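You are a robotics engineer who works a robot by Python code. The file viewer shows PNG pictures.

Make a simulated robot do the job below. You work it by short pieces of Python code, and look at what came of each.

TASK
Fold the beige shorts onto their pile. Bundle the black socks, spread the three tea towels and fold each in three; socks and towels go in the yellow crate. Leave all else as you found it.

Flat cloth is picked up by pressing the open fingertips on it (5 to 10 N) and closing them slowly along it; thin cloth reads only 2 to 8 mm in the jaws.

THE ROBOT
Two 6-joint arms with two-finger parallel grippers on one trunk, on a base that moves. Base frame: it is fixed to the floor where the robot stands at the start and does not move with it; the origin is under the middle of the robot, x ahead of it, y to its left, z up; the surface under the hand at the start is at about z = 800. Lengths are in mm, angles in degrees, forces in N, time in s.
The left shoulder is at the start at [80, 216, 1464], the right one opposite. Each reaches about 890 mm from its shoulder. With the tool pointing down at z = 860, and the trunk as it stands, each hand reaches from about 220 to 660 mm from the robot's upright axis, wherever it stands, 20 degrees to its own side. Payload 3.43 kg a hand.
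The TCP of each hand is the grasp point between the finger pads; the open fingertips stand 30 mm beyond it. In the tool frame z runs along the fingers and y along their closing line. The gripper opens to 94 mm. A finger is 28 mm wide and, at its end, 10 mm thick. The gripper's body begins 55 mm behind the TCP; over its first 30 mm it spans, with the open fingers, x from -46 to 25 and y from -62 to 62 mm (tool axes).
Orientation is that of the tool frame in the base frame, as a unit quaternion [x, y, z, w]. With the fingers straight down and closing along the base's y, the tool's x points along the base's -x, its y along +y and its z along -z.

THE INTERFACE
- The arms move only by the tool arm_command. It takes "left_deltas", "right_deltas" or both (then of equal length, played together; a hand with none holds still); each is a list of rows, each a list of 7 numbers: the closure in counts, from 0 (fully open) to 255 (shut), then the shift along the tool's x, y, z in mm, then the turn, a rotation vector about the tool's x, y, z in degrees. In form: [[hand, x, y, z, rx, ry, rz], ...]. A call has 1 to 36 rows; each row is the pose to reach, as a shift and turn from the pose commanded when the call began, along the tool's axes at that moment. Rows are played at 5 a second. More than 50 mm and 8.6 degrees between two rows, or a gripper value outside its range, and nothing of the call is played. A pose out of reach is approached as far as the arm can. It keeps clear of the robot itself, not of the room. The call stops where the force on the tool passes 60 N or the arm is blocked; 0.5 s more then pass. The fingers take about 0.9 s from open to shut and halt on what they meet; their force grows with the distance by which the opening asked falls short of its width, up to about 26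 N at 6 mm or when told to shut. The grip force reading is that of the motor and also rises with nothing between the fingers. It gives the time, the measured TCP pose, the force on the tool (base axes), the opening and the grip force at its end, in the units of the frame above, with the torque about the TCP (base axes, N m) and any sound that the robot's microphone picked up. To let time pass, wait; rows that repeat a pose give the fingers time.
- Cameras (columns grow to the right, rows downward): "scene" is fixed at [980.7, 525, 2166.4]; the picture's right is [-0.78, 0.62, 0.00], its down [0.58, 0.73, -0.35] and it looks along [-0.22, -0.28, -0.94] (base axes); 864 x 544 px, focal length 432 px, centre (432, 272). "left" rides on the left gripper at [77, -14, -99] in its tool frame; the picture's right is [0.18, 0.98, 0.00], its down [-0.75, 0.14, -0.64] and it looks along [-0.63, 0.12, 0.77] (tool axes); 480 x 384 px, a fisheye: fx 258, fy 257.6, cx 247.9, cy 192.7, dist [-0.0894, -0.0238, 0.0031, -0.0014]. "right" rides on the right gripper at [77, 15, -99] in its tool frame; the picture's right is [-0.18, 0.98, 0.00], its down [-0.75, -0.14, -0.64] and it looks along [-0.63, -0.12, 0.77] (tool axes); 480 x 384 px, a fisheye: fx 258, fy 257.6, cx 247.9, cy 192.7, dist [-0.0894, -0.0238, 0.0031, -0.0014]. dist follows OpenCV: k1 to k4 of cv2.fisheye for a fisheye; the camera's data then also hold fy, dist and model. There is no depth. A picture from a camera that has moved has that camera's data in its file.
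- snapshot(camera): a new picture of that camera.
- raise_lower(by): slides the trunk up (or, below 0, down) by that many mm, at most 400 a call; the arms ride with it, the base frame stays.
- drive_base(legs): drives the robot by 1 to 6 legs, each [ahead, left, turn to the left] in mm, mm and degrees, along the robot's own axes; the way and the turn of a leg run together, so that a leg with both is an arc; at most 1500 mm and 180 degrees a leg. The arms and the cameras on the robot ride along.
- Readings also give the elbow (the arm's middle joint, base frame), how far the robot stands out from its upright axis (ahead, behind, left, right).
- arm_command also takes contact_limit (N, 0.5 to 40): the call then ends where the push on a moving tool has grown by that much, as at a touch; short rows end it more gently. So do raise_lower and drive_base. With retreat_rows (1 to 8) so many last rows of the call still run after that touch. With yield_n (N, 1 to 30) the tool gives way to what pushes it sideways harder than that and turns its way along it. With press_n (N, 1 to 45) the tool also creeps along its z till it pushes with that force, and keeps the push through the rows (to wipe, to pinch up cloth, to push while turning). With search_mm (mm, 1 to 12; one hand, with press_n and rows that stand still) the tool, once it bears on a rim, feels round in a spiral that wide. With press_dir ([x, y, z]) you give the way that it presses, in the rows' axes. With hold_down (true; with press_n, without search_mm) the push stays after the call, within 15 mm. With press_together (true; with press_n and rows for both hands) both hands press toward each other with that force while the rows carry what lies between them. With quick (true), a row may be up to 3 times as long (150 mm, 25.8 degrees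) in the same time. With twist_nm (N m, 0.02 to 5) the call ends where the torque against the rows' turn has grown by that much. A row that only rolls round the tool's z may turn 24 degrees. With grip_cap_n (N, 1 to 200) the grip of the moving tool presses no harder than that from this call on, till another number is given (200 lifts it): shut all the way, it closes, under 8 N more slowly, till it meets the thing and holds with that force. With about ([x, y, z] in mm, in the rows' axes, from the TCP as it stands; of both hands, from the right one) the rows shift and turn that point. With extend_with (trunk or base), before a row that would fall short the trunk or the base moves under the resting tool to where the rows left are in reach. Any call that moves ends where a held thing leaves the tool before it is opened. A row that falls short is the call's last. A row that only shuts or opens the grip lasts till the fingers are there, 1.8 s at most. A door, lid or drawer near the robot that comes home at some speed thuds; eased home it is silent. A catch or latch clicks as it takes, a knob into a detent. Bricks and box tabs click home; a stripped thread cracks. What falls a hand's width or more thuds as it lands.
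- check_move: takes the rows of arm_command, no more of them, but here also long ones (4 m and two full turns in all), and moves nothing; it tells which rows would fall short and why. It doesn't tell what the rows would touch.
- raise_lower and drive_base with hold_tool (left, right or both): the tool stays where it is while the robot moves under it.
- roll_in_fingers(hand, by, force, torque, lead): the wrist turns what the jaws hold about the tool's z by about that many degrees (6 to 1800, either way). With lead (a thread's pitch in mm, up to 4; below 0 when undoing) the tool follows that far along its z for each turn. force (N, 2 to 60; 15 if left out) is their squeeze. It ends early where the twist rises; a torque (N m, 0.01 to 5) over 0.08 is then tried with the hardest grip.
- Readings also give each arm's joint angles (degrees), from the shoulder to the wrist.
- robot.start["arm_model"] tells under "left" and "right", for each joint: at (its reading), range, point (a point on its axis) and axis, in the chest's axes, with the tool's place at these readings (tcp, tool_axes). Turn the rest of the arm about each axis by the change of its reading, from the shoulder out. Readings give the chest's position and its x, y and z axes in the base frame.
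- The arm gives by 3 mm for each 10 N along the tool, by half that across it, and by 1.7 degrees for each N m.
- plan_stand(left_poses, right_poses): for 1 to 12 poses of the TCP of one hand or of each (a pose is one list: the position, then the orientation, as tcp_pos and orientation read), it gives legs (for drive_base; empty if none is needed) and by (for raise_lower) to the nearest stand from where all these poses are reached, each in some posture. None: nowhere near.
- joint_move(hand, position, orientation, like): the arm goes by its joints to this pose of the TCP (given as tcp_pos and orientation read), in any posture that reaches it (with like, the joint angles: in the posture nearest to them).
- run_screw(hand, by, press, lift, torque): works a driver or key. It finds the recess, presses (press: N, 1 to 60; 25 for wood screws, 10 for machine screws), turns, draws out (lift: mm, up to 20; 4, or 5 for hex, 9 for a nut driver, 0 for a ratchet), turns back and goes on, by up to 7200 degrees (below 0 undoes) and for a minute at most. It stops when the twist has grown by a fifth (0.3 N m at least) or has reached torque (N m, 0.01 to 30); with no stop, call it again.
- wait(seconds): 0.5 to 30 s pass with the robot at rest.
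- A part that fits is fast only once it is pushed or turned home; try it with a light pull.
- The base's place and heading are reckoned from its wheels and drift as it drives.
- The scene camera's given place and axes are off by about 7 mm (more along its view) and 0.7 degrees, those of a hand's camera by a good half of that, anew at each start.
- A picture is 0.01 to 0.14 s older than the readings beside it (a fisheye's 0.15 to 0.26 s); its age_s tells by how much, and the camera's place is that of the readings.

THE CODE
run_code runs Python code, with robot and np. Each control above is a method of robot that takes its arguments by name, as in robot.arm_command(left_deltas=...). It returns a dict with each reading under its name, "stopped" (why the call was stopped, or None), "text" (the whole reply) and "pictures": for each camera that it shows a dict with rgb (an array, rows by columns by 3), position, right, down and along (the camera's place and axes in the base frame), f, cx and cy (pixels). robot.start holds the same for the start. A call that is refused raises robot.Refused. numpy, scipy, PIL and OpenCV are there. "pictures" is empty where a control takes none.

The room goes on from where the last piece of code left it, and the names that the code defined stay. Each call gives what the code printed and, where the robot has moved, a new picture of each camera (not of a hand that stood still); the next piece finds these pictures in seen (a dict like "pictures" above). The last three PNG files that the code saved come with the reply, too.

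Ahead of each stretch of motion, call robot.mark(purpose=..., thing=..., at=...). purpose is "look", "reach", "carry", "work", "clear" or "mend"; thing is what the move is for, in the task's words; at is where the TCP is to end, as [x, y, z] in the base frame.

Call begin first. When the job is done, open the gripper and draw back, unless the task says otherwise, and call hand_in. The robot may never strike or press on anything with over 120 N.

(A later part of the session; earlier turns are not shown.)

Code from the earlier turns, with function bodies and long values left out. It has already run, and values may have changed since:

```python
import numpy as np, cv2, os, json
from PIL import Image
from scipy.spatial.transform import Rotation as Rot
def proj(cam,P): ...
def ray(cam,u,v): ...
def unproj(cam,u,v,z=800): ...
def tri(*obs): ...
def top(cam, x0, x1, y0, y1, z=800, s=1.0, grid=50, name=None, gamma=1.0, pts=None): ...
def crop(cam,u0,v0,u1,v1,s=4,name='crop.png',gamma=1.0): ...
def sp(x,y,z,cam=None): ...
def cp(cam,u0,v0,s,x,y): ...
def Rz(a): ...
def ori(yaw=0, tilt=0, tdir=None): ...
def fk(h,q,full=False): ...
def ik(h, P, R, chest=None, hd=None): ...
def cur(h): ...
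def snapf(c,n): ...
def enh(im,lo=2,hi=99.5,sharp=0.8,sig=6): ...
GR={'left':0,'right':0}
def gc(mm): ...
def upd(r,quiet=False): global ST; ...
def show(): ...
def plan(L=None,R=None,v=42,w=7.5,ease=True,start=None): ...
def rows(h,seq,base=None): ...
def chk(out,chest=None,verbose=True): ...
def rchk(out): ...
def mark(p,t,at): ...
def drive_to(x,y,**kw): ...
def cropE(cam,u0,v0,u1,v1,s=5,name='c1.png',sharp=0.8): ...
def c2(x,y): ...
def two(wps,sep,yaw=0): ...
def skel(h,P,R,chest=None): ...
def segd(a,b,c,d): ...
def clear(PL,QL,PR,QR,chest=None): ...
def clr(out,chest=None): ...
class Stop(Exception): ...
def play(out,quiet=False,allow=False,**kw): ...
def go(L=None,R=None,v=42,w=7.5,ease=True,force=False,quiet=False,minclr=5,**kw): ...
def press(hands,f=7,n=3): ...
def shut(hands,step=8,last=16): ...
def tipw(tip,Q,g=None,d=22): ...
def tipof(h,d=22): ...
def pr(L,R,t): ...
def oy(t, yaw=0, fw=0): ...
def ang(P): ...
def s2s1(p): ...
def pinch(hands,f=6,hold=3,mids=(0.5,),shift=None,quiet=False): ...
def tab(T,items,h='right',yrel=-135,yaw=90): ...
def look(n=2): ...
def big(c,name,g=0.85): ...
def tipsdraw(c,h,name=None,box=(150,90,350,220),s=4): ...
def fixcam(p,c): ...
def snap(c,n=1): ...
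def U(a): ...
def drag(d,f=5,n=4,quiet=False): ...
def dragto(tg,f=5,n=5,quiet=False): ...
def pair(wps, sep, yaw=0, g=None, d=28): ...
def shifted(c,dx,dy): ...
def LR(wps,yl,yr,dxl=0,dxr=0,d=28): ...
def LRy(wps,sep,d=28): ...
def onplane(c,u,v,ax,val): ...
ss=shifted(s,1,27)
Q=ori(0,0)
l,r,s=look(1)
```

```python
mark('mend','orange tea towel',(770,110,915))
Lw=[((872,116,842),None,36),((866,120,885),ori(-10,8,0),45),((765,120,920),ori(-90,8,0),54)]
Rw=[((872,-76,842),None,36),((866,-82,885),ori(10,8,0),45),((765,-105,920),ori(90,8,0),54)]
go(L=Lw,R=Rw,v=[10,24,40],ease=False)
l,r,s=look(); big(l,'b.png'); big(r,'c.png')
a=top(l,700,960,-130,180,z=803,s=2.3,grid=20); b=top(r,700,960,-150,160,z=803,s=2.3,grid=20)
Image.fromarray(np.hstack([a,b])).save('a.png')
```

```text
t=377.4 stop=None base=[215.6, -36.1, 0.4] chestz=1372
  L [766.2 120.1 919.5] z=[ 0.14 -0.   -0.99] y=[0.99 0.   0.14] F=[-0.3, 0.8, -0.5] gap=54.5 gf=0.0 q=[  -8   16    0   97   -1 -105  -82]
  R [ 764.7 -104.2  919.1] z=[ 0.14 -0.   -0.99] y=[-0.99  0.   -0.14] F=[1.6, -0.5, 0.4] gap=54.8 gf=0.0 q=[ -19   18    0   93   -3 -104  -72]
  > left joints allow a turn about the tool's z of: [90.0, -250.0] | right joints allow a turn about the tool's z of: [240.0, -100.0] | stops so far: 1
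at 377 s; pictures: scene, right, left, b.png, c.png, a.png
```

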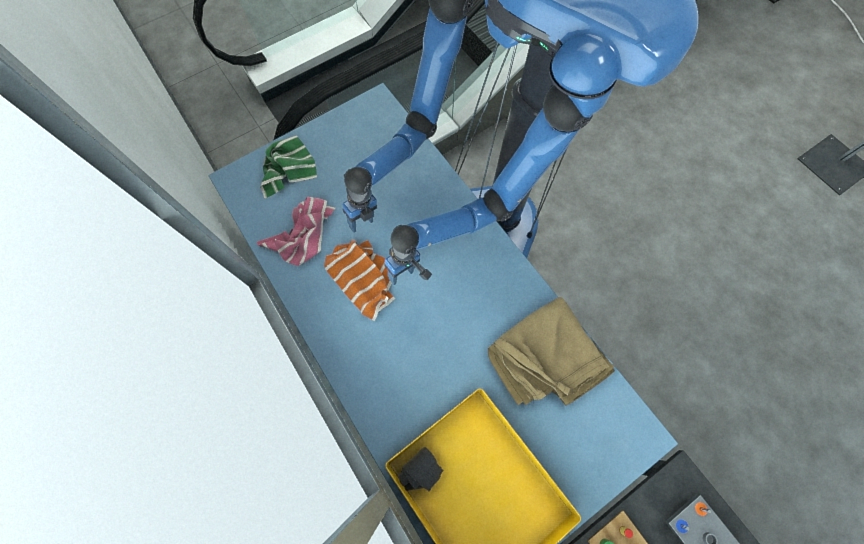

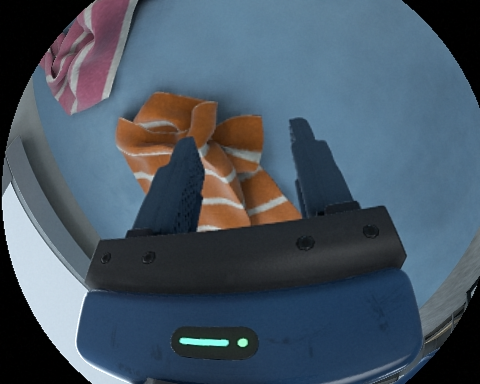

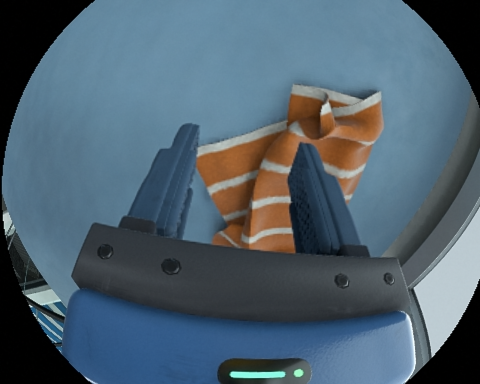

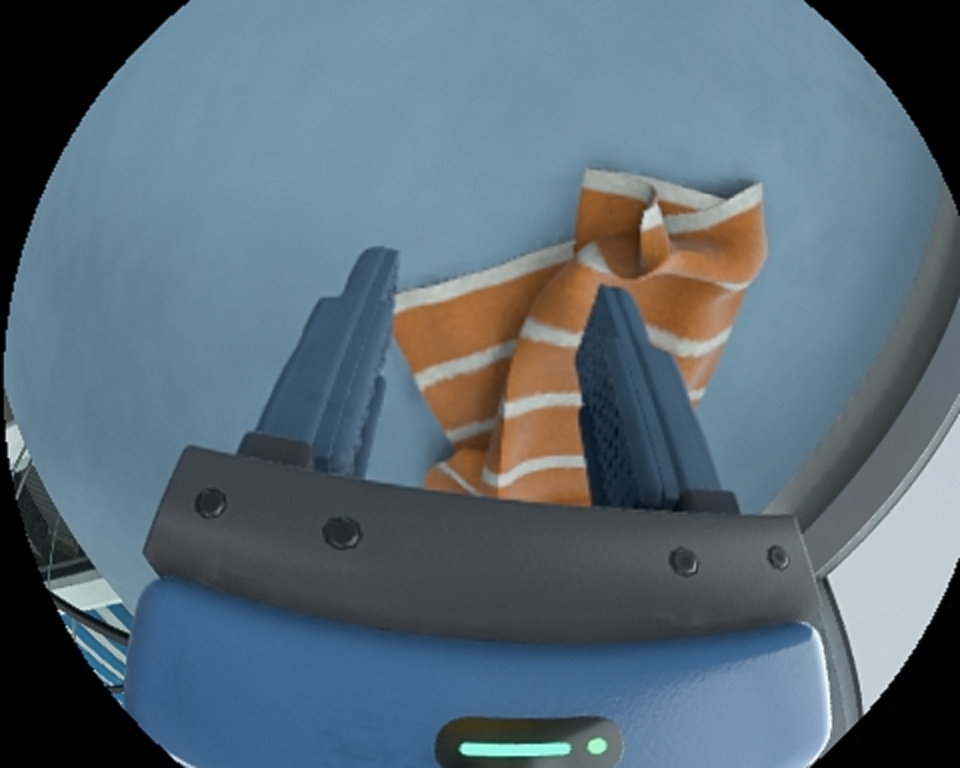

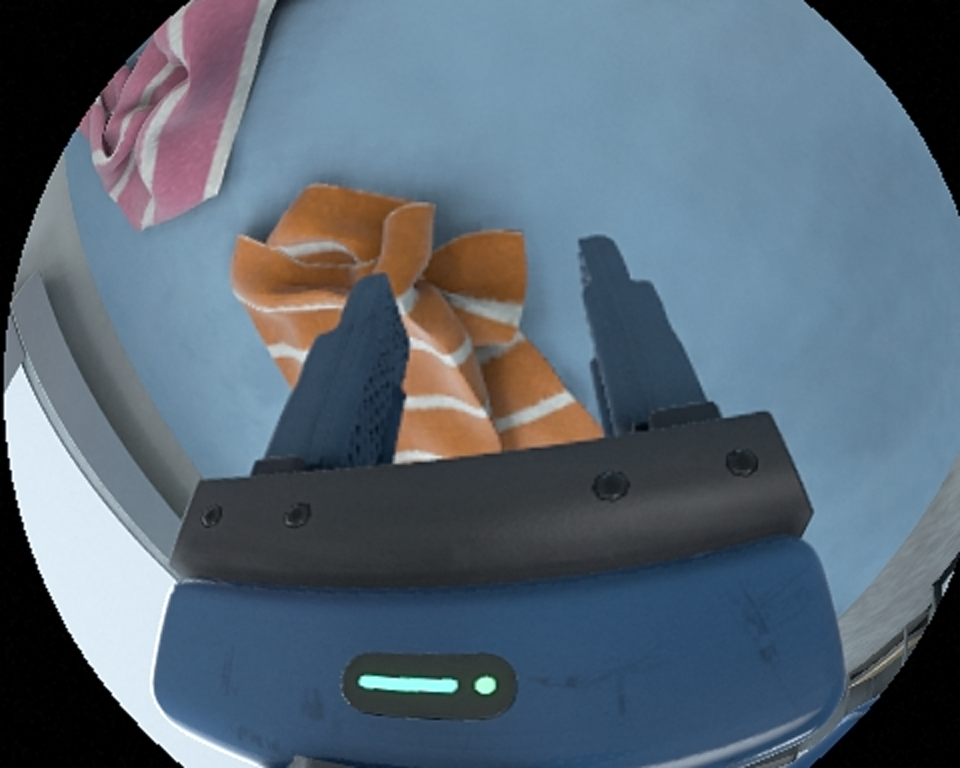

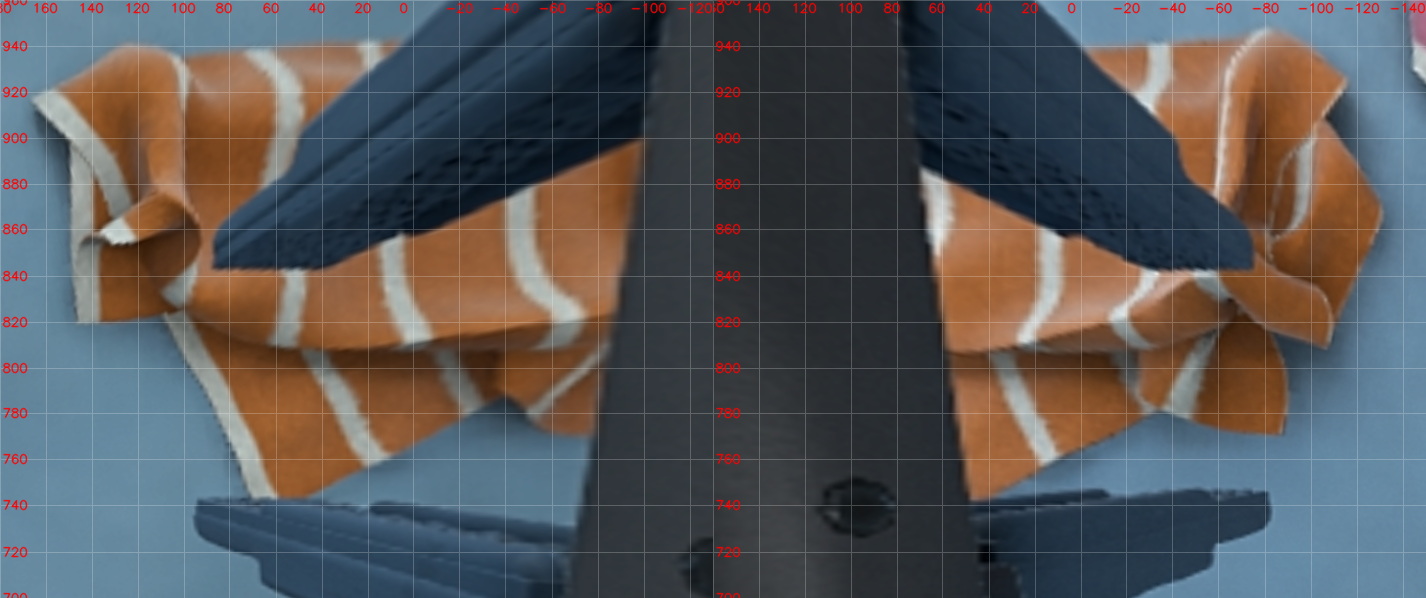

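```python
top(shifted(s,1,27),700,960,-150,180,z=802,s=3,grid=20,name='a.png')
mark('mend','orange tea towel',(781,-76,832))
go(L=[((768,85,890),ori(-70,3,20),52),((765,66,862),ori(-64,0),52)],R=[((778,-82,870),ori(88,2,0),0),((781,-77,836),ori(88,0),0)],v=26,minclr=15)
press(['right'],f=5,n=4)
dragto({'right':((728,-128),ori(100,0))},f=5,n=6)
go(R=[((729,-128,846),None,0),((745,-124,880),ori(100,2,0),52)],v=20,quiet=True)
l,r,s=look(); big(l,'b.png'); big(r,'c.png')
a=top(l,680,860,-20,140,z=802,s=4,grid=20); b=top(r,680,860,-190,-30,z=802,s=4,grid=20)
Image.fromarray(np.hstack([a,b])).save('a.png')
```

```text
t=379.2 stop=None base=[215.6, -36.1, 0.4] chestz=1372
  L [764.4  65.3 862.2] z=[-0.    0.01 -1.  ] y=[0.9  0.44 0.  ] F=[-0.5, -0.8, 0.8] gap=51.5 gf=0.0 q=[ -14   20    0   80    0 -101  -50]
  R [780.8 -77.  836.5] z=[-0.01  0.   -1.  ] y=[-1.    0.04  0.01] F=[0.2, 0.4, 1.2] gap=0.0 gf=20.1 q=[-20  26   0  67   0 -93 -68]
  > left joints allow a turn about the tool's z of: [120.0, -220.0] | right joints allow a turn about the tool's z of: [240.0, -100.0] | stops so far: 1
t=381.9 stop=None base=[215.6, -36.1, 0.4] chestz=1372
  L [764.   65.5 862.5] z=[-0.    0.01 -1.  ] y=[0.9  0.44 0.  ] F=[-0.5, -0.7, 0.8] gap=51.5 gf=0.0 q=[ -14   20    0   80    0 -101  -50]
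  R [ 727.7 -127.8  831.7] z=[ 0.01  0.   -1.  ] y=[-0.98 -0.18 -0.01] F=[3.1, 1.4, 6.6] gap=0.0 gf=20.7 q=[-16  14   0  84   0 -98 -84]
  > right joints allow a turn about the tool's z of: [250.0, -80.0] | stops so far: 1
at 383 s; pictures: scene, right, left, b.png, c.png, a.png
```

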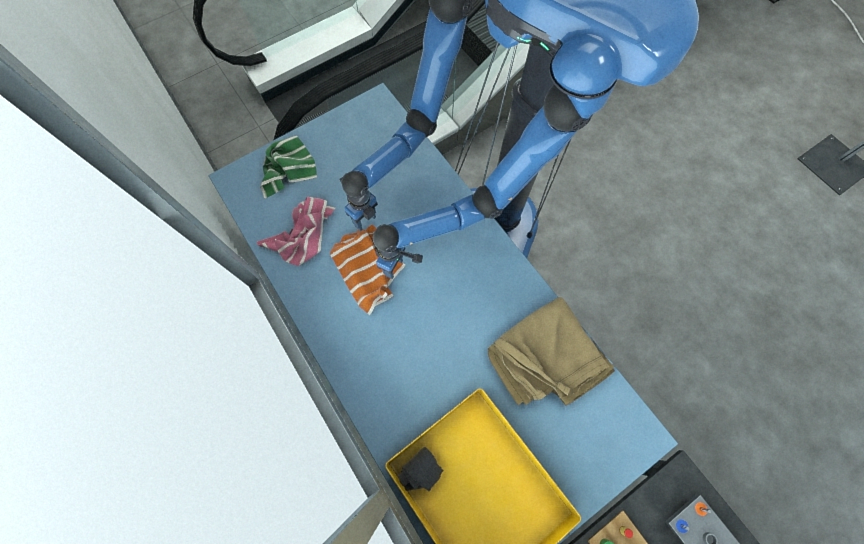

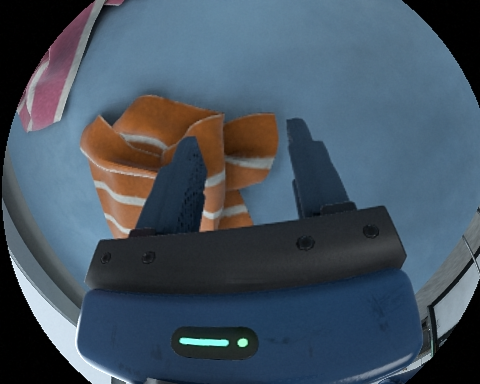

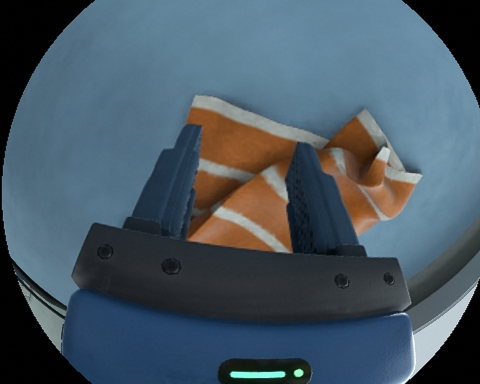

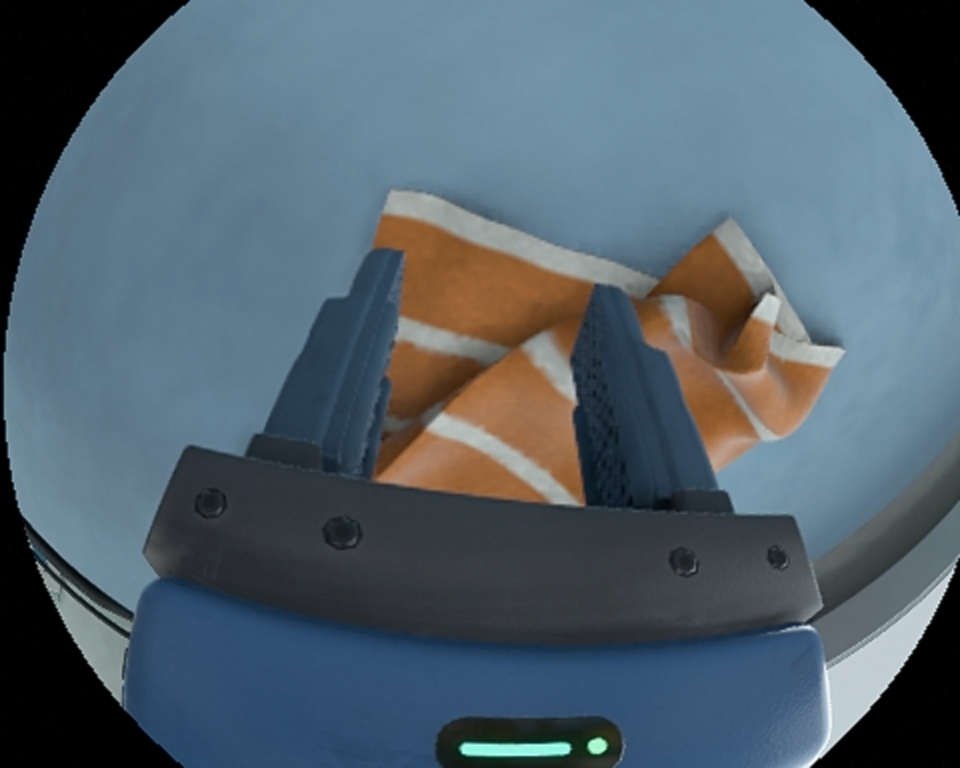

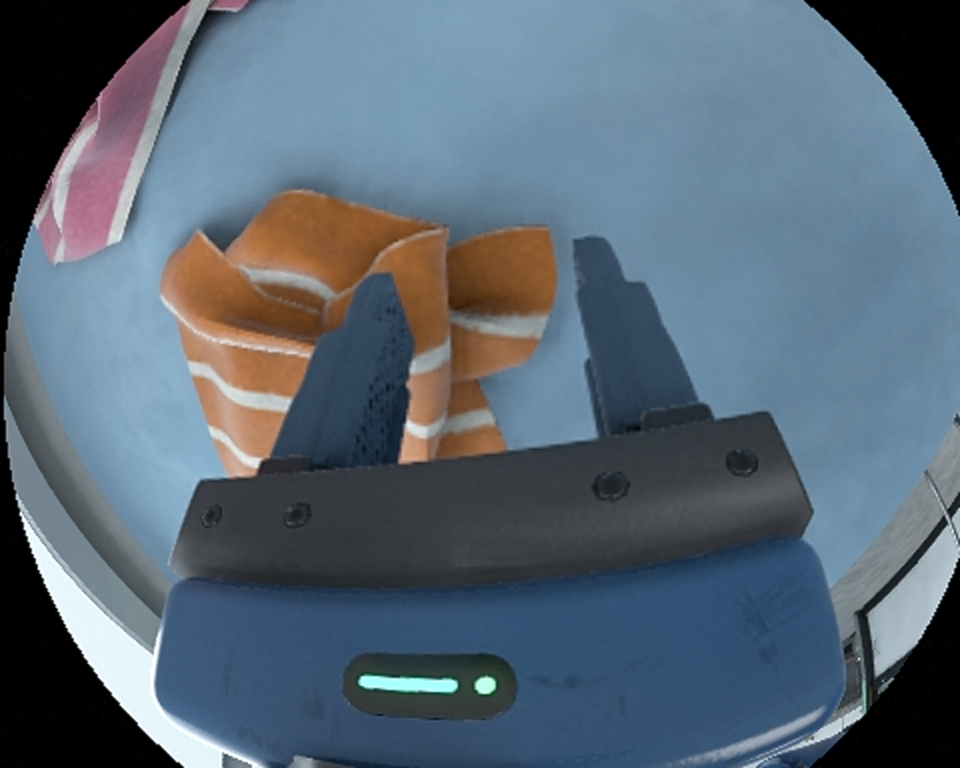

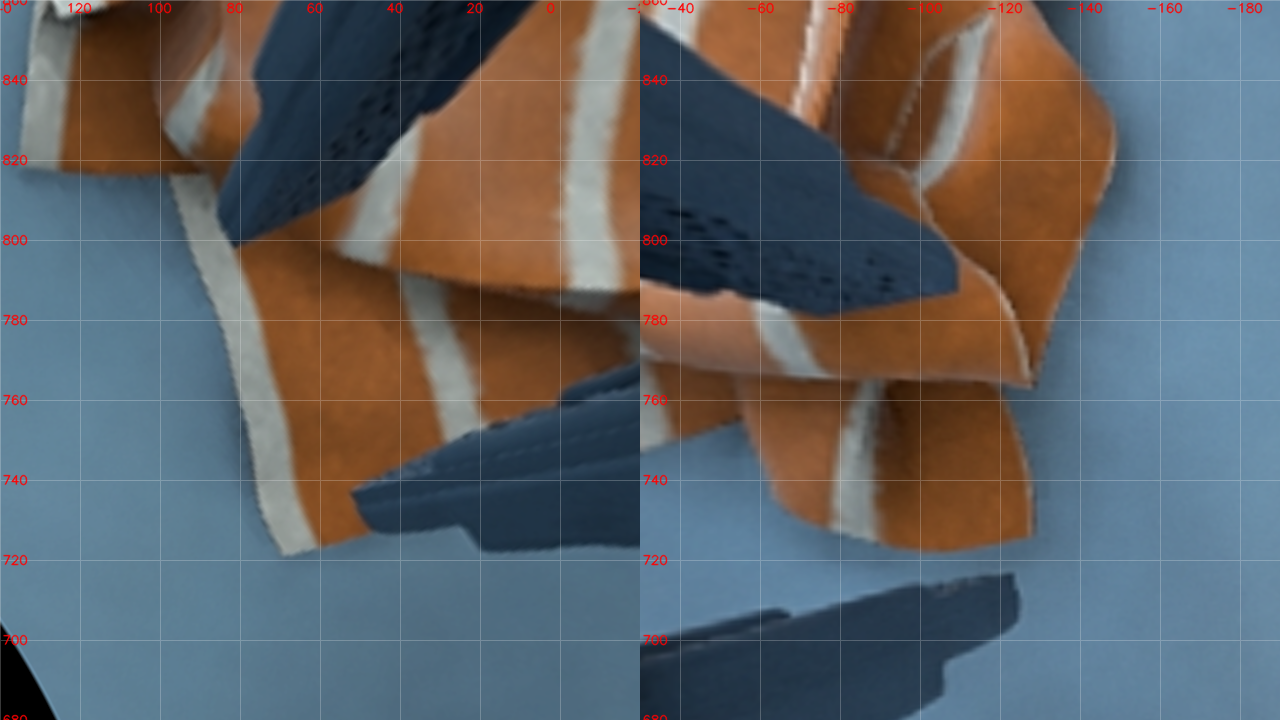

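```python
mark('mend','orange tea towel',(758,-114,832))
QL=ori(-70,0); QR=ori(94,6,4)
go(L=[((758,66,850),QL,50),((757,66,835),QL,50)],R=[tipw((738,-115,830),QR,12,30),tipw((739,-115,806),QR,12,30)],v=18,quiet=True)
Qr=cur('right')[1]
def rr(h,g,d,Q1=None):
    P,Q=cur(h); rv=np.degrees(Rot.from_matrix(Q.T@Q1).as_rotvec()) if Q1 is not None else np.zeros(3)
    return [float(gc(g)) if g is not None else GR[h],*(Q.T@np.array(d,float)).round(2).tolist(),*rv.round(2).tolist()]
Rr=[rr('right',12,(0,0,0))]*3+[rr('right',12+10*k,(5*k,0.3*k,0.5*k)) for k in (1,2,3,4)]+[rr('right',52,(21.5,1.3,1.0),ori(94,3,4)),rr('right',52,(23,1.4,-0.5),ori(94,0))]
Lr=[rr('left',None,(0,0,0))]*len(Rr)
upd(robot.arm_command(left_deltas=Lr,right_deltas=Rr,press_n=6)); GR['right']=gc(52)
l,r,s=look(1); big(l,'b.png'); big(r,'c.png')
```

```text
t=387.0 stop=None base=[215.6, -36.2, 0.4] chestz=1372
  L [756.9  66.3 831.7] z=[ 0.01 -0.01 -1.  ] y=[0.94 0.34 0.  ] F=[-1.3, 0.5, 5.9] gap=50.0 gf=0.8 q=[-14  19   0  77   0 -96 -56]
  R [ 759.6 -114.   832.1] z=[-0.    0.01 -1.  ] y=[-1.   -0.07  0.  ] F=[-2.0, 1.3, 3.0] gap=52.0 gf=0.0 q=[-16  20   0  75   0 -95 -77]
  > left joints allow a turn about the tool's z of: [110.0, -220.0] | right joints allow a turn about the tool's z of: [250.0, -90.0] | stops so far: 1
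at 387 s; pictures: scene, right, left, b.png, c.png
```

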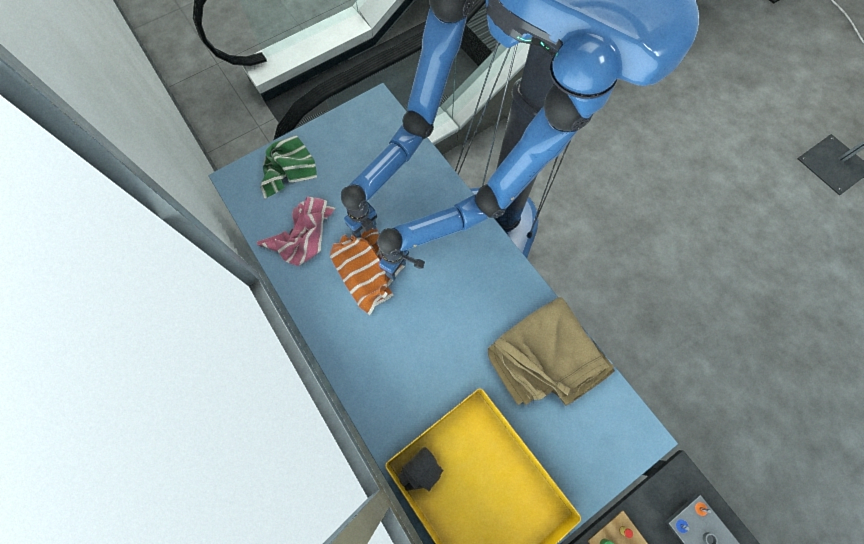

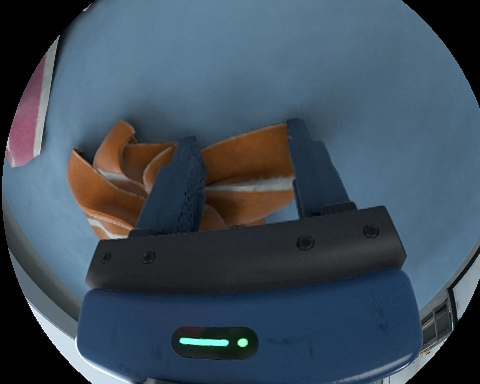

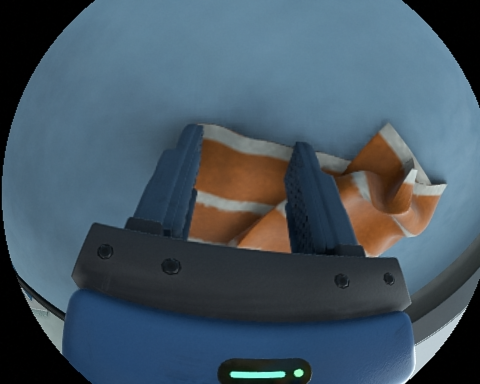

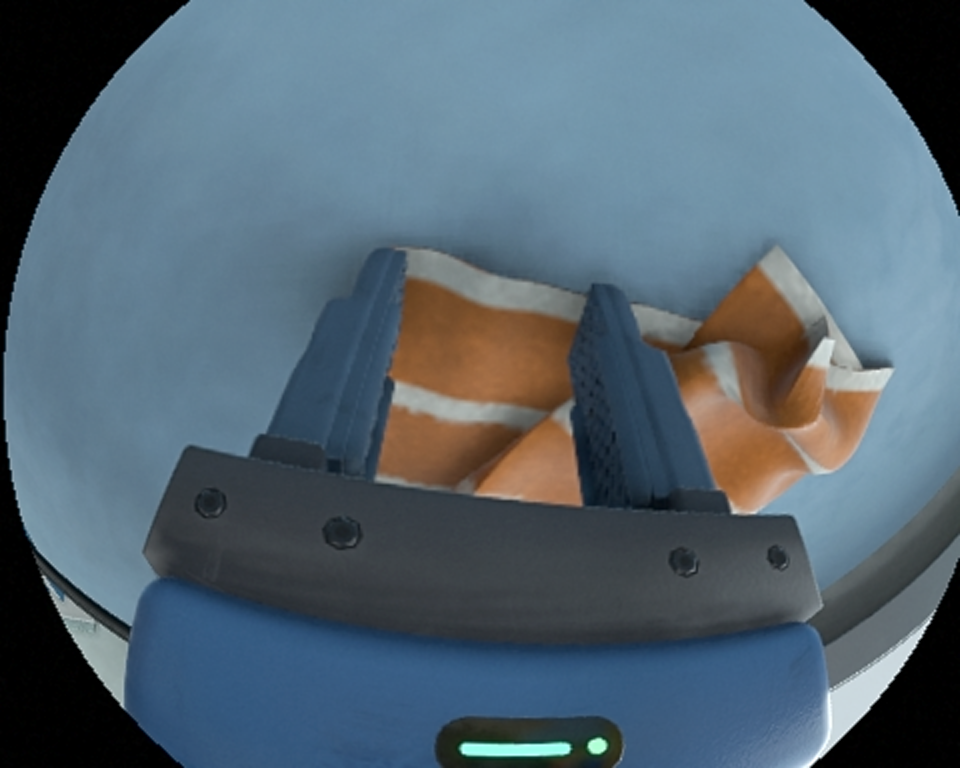

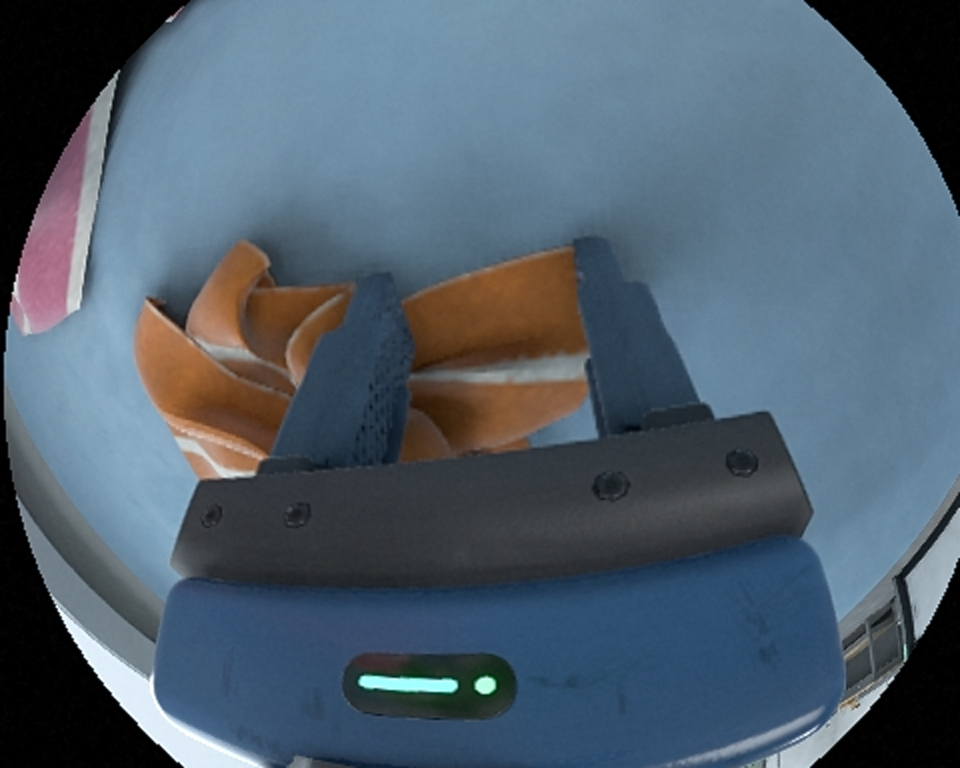

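```python
pinch(['left','right'],f=8,hold=2,mids=(0.33,0.66),shift={'left':(-6,-2),'right':(-8,0)})
l,r,s=look(1); big(l,'b.png'); big(r,'c.png')
```

```text
t=389.4 stop=None base=[215.6, -36.2, 0.4] chestz=1373
  L [750.8  63.6 831.6] z=[ 0. -0. -1.] y=[0.94 0.35 0.  ] F=[-0.9, 1.2, 7.2] gap=3.2 gf=4.0 q=[-14  18   0  78   0 -96 -56]
  R [ 751.6 -113.8  832.9] z=[ 0.01  0.01 -1.  ] y=[-1.   -0.06 -0.01] F=[1.3, -2.9, 9.5] gap=7.2 gf=15.7 q=[-17  19   0  77   0 -95 -77]
  > left joints allow a turn about the tool's z of: [110.0, -220.0] | right joints allow a turn about the tool's z of: [250.0, -90.0] | stops so far: 1
at 389 s; pictures: scene, right, left, b.png, c.png
```

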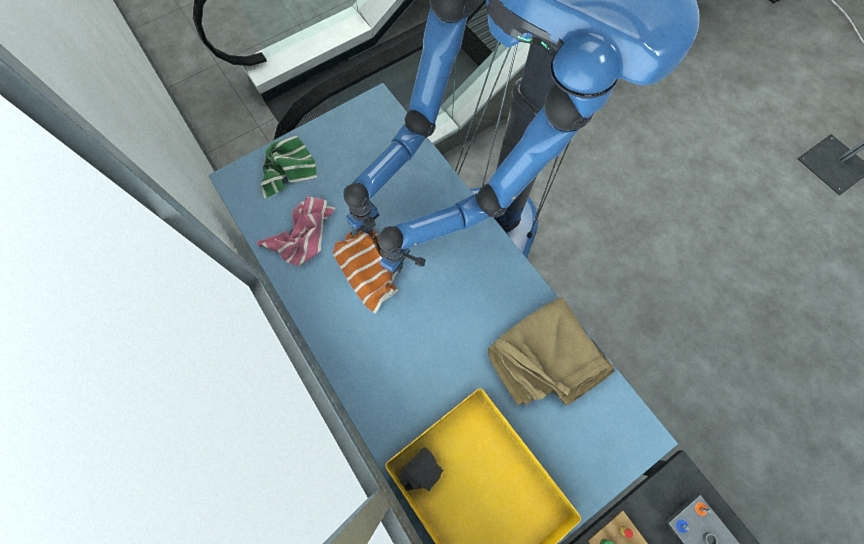

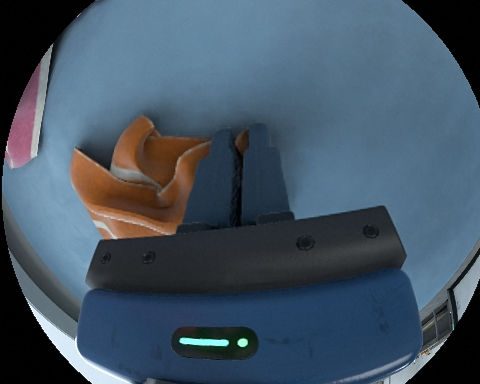

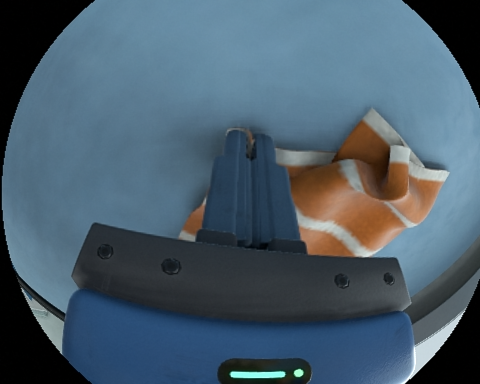

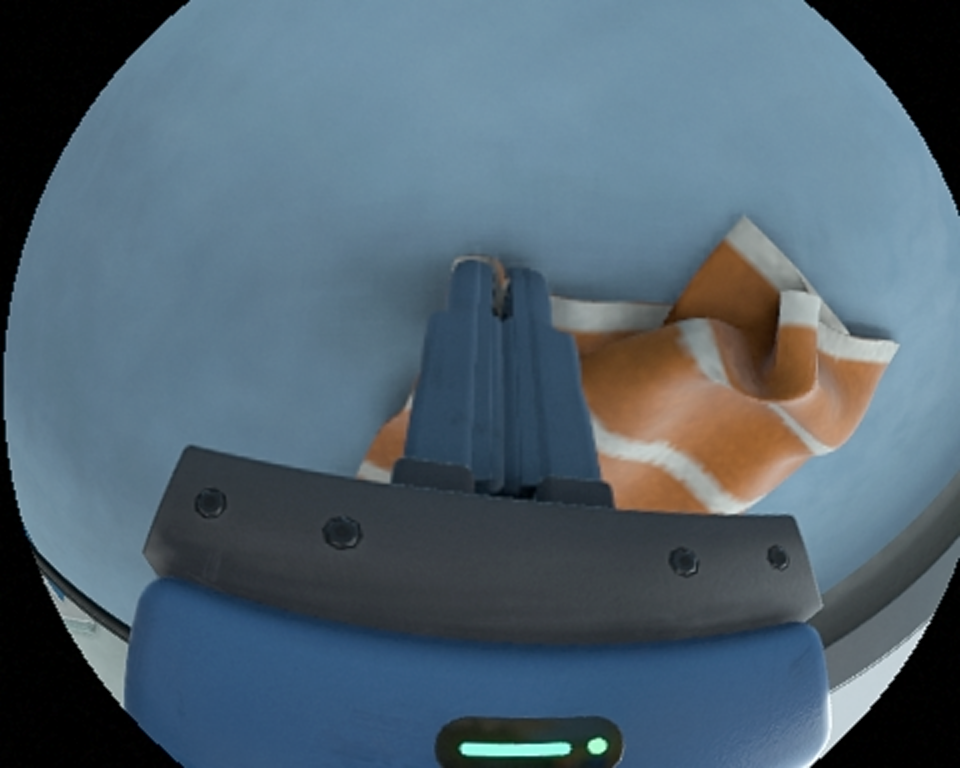

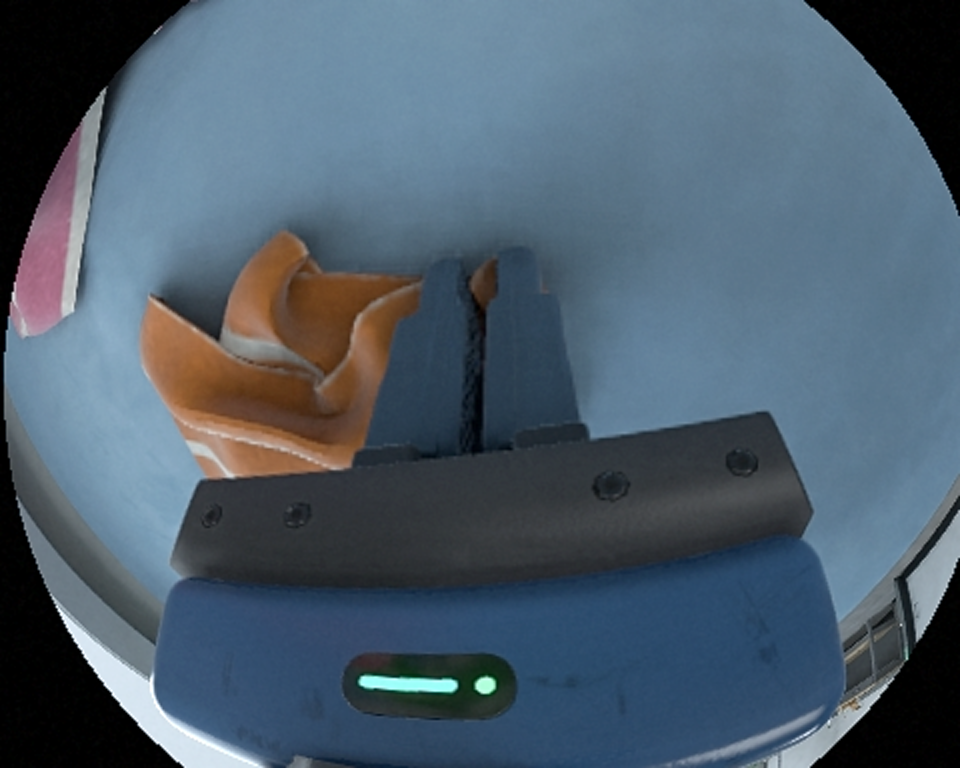

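```python
W=pair([(775,-12,860,10,195),(840,10,1030,34,228)],228)
mark('mend','orange tea towel',(925,150,1235))
go(**W,v=36)
l,r,s=look(1); big(l,'b.png'); big(r,'c.png'); cropE(s,300,190,440,330,6,'a.png')
```

```text
t=391.9 stop=None base=[215.6, -36.1, 0.4] chestz=1372
  L [ 824.9  125.1 1049. ] z=[ 0.56 -0.   -0.83] y=[ 0.83 -0.    0.56] F=[-0.1, 1.6, -0.5] gap=3.0 gf=4.0 q=[ -8  18   0 112  -4 -97 -84]
  R [ 827.1 -102.5 1047.2] z=[ 0.55 -0.   -0.84] y=[-0.84 -0.01 -0.55] F=[1.3, -1.3, -1.0] gap=3.0 gf=5.4 q=[-20  22   0 107 -11 -97 -75]
  > left joints allow a turn about the tool's z of: [80.0, -250.0] | right joints allow a turn about the tool's z of: [240.0, -90.0] | stops so far: 1
at 392 s; pictures: scene, right, left, b.png, c.png, a.png
```

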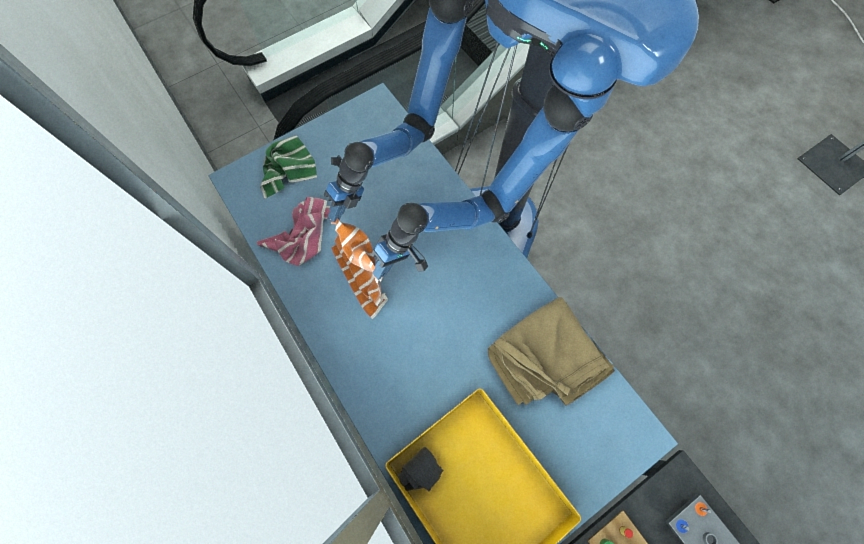

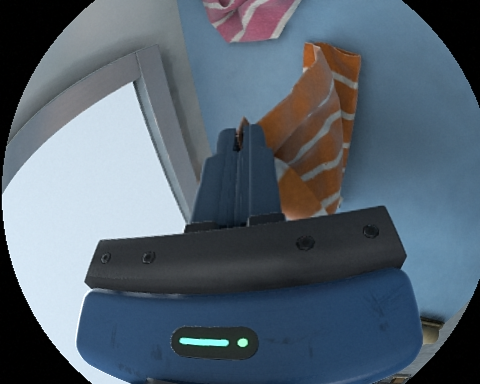

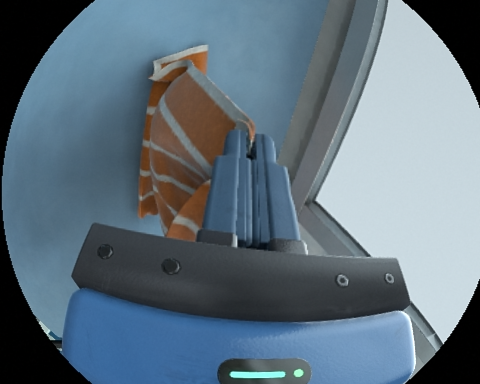

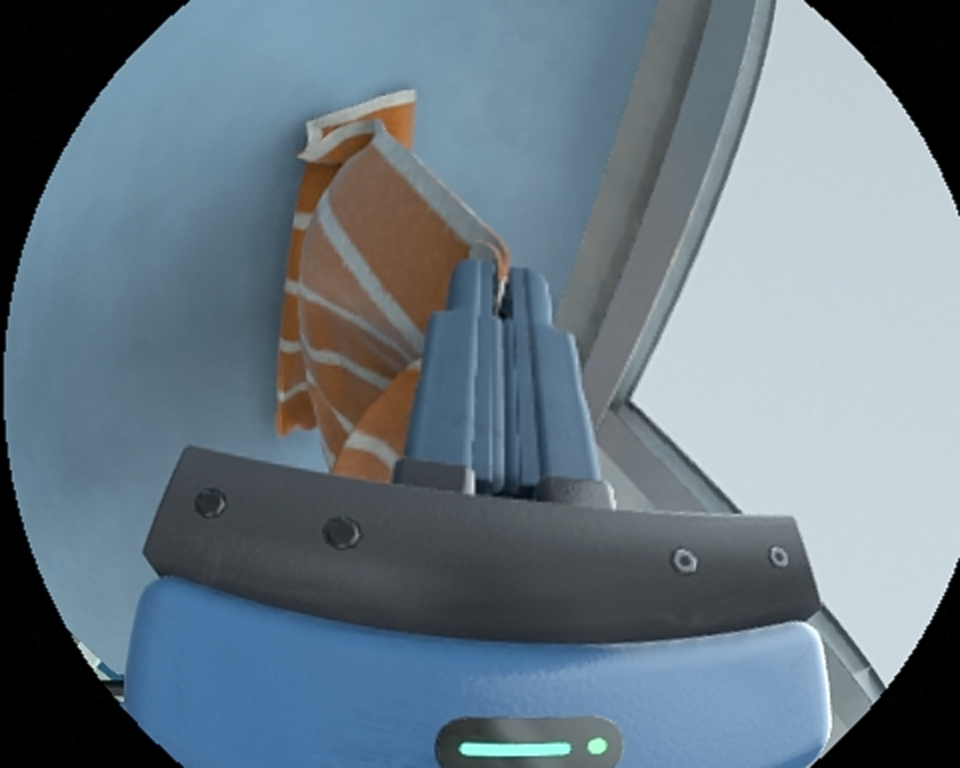

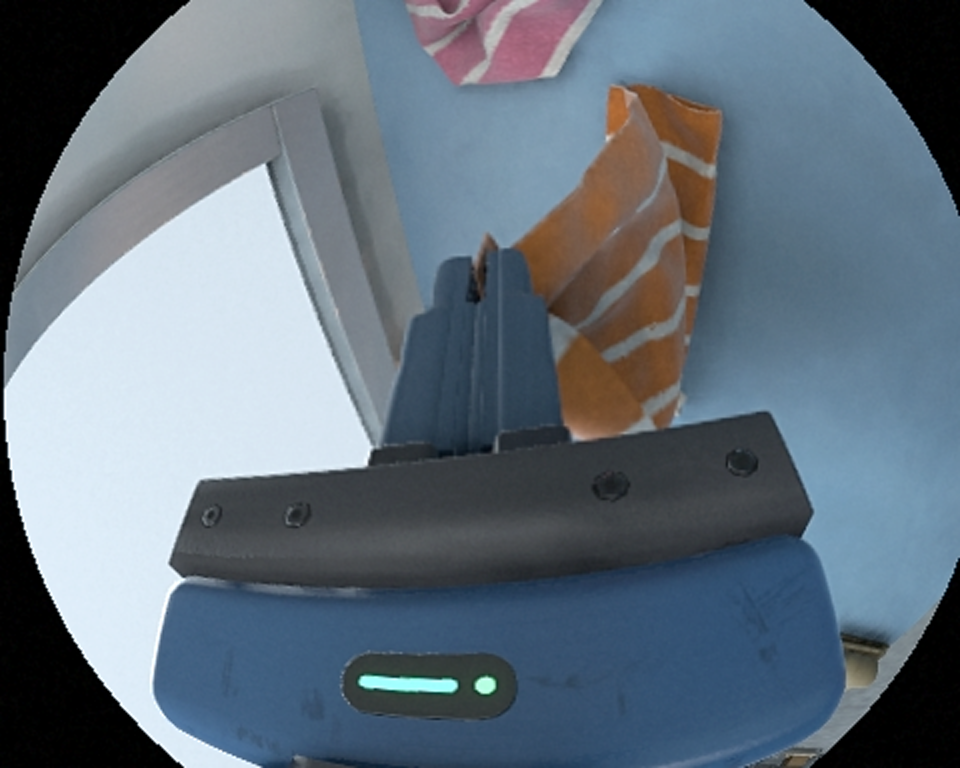

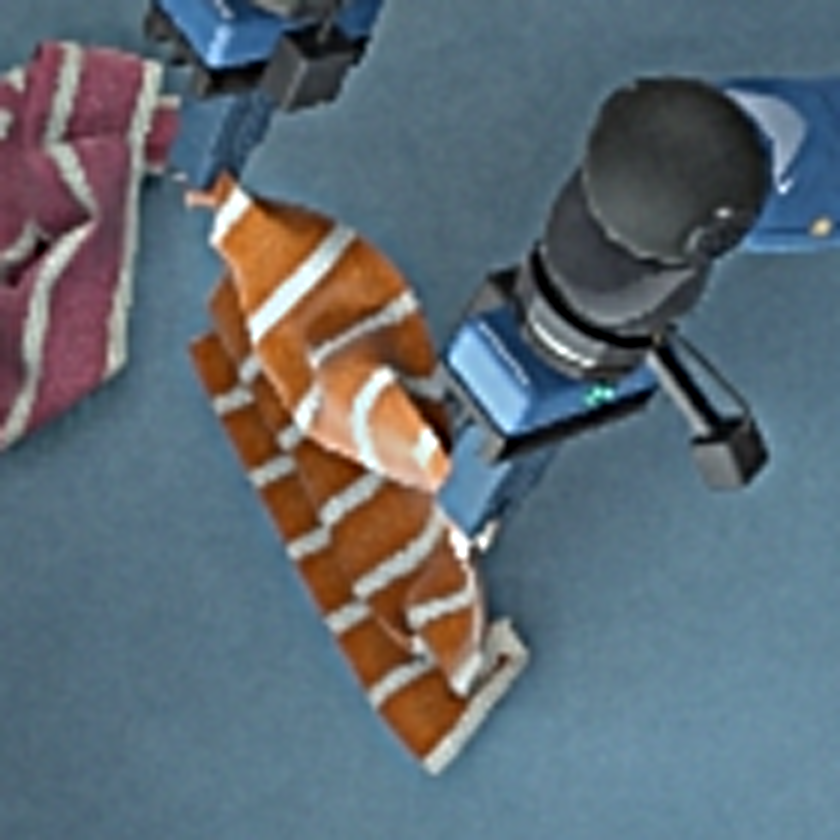

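```python
W=pair([(900,20,1170,47,258),(945,22,1222,52)],263)
go(**W,v=36,quiet=True)
robot.wait(seconds=0.8)
l,r,s=look(1); big(l,'b.png'); big(r,'c.png'); cropE(s,280,190,440,340,6,'a.png')
```

```text
at 396 s; pictures: scene, right, left, b.png, c.png, a.png
```

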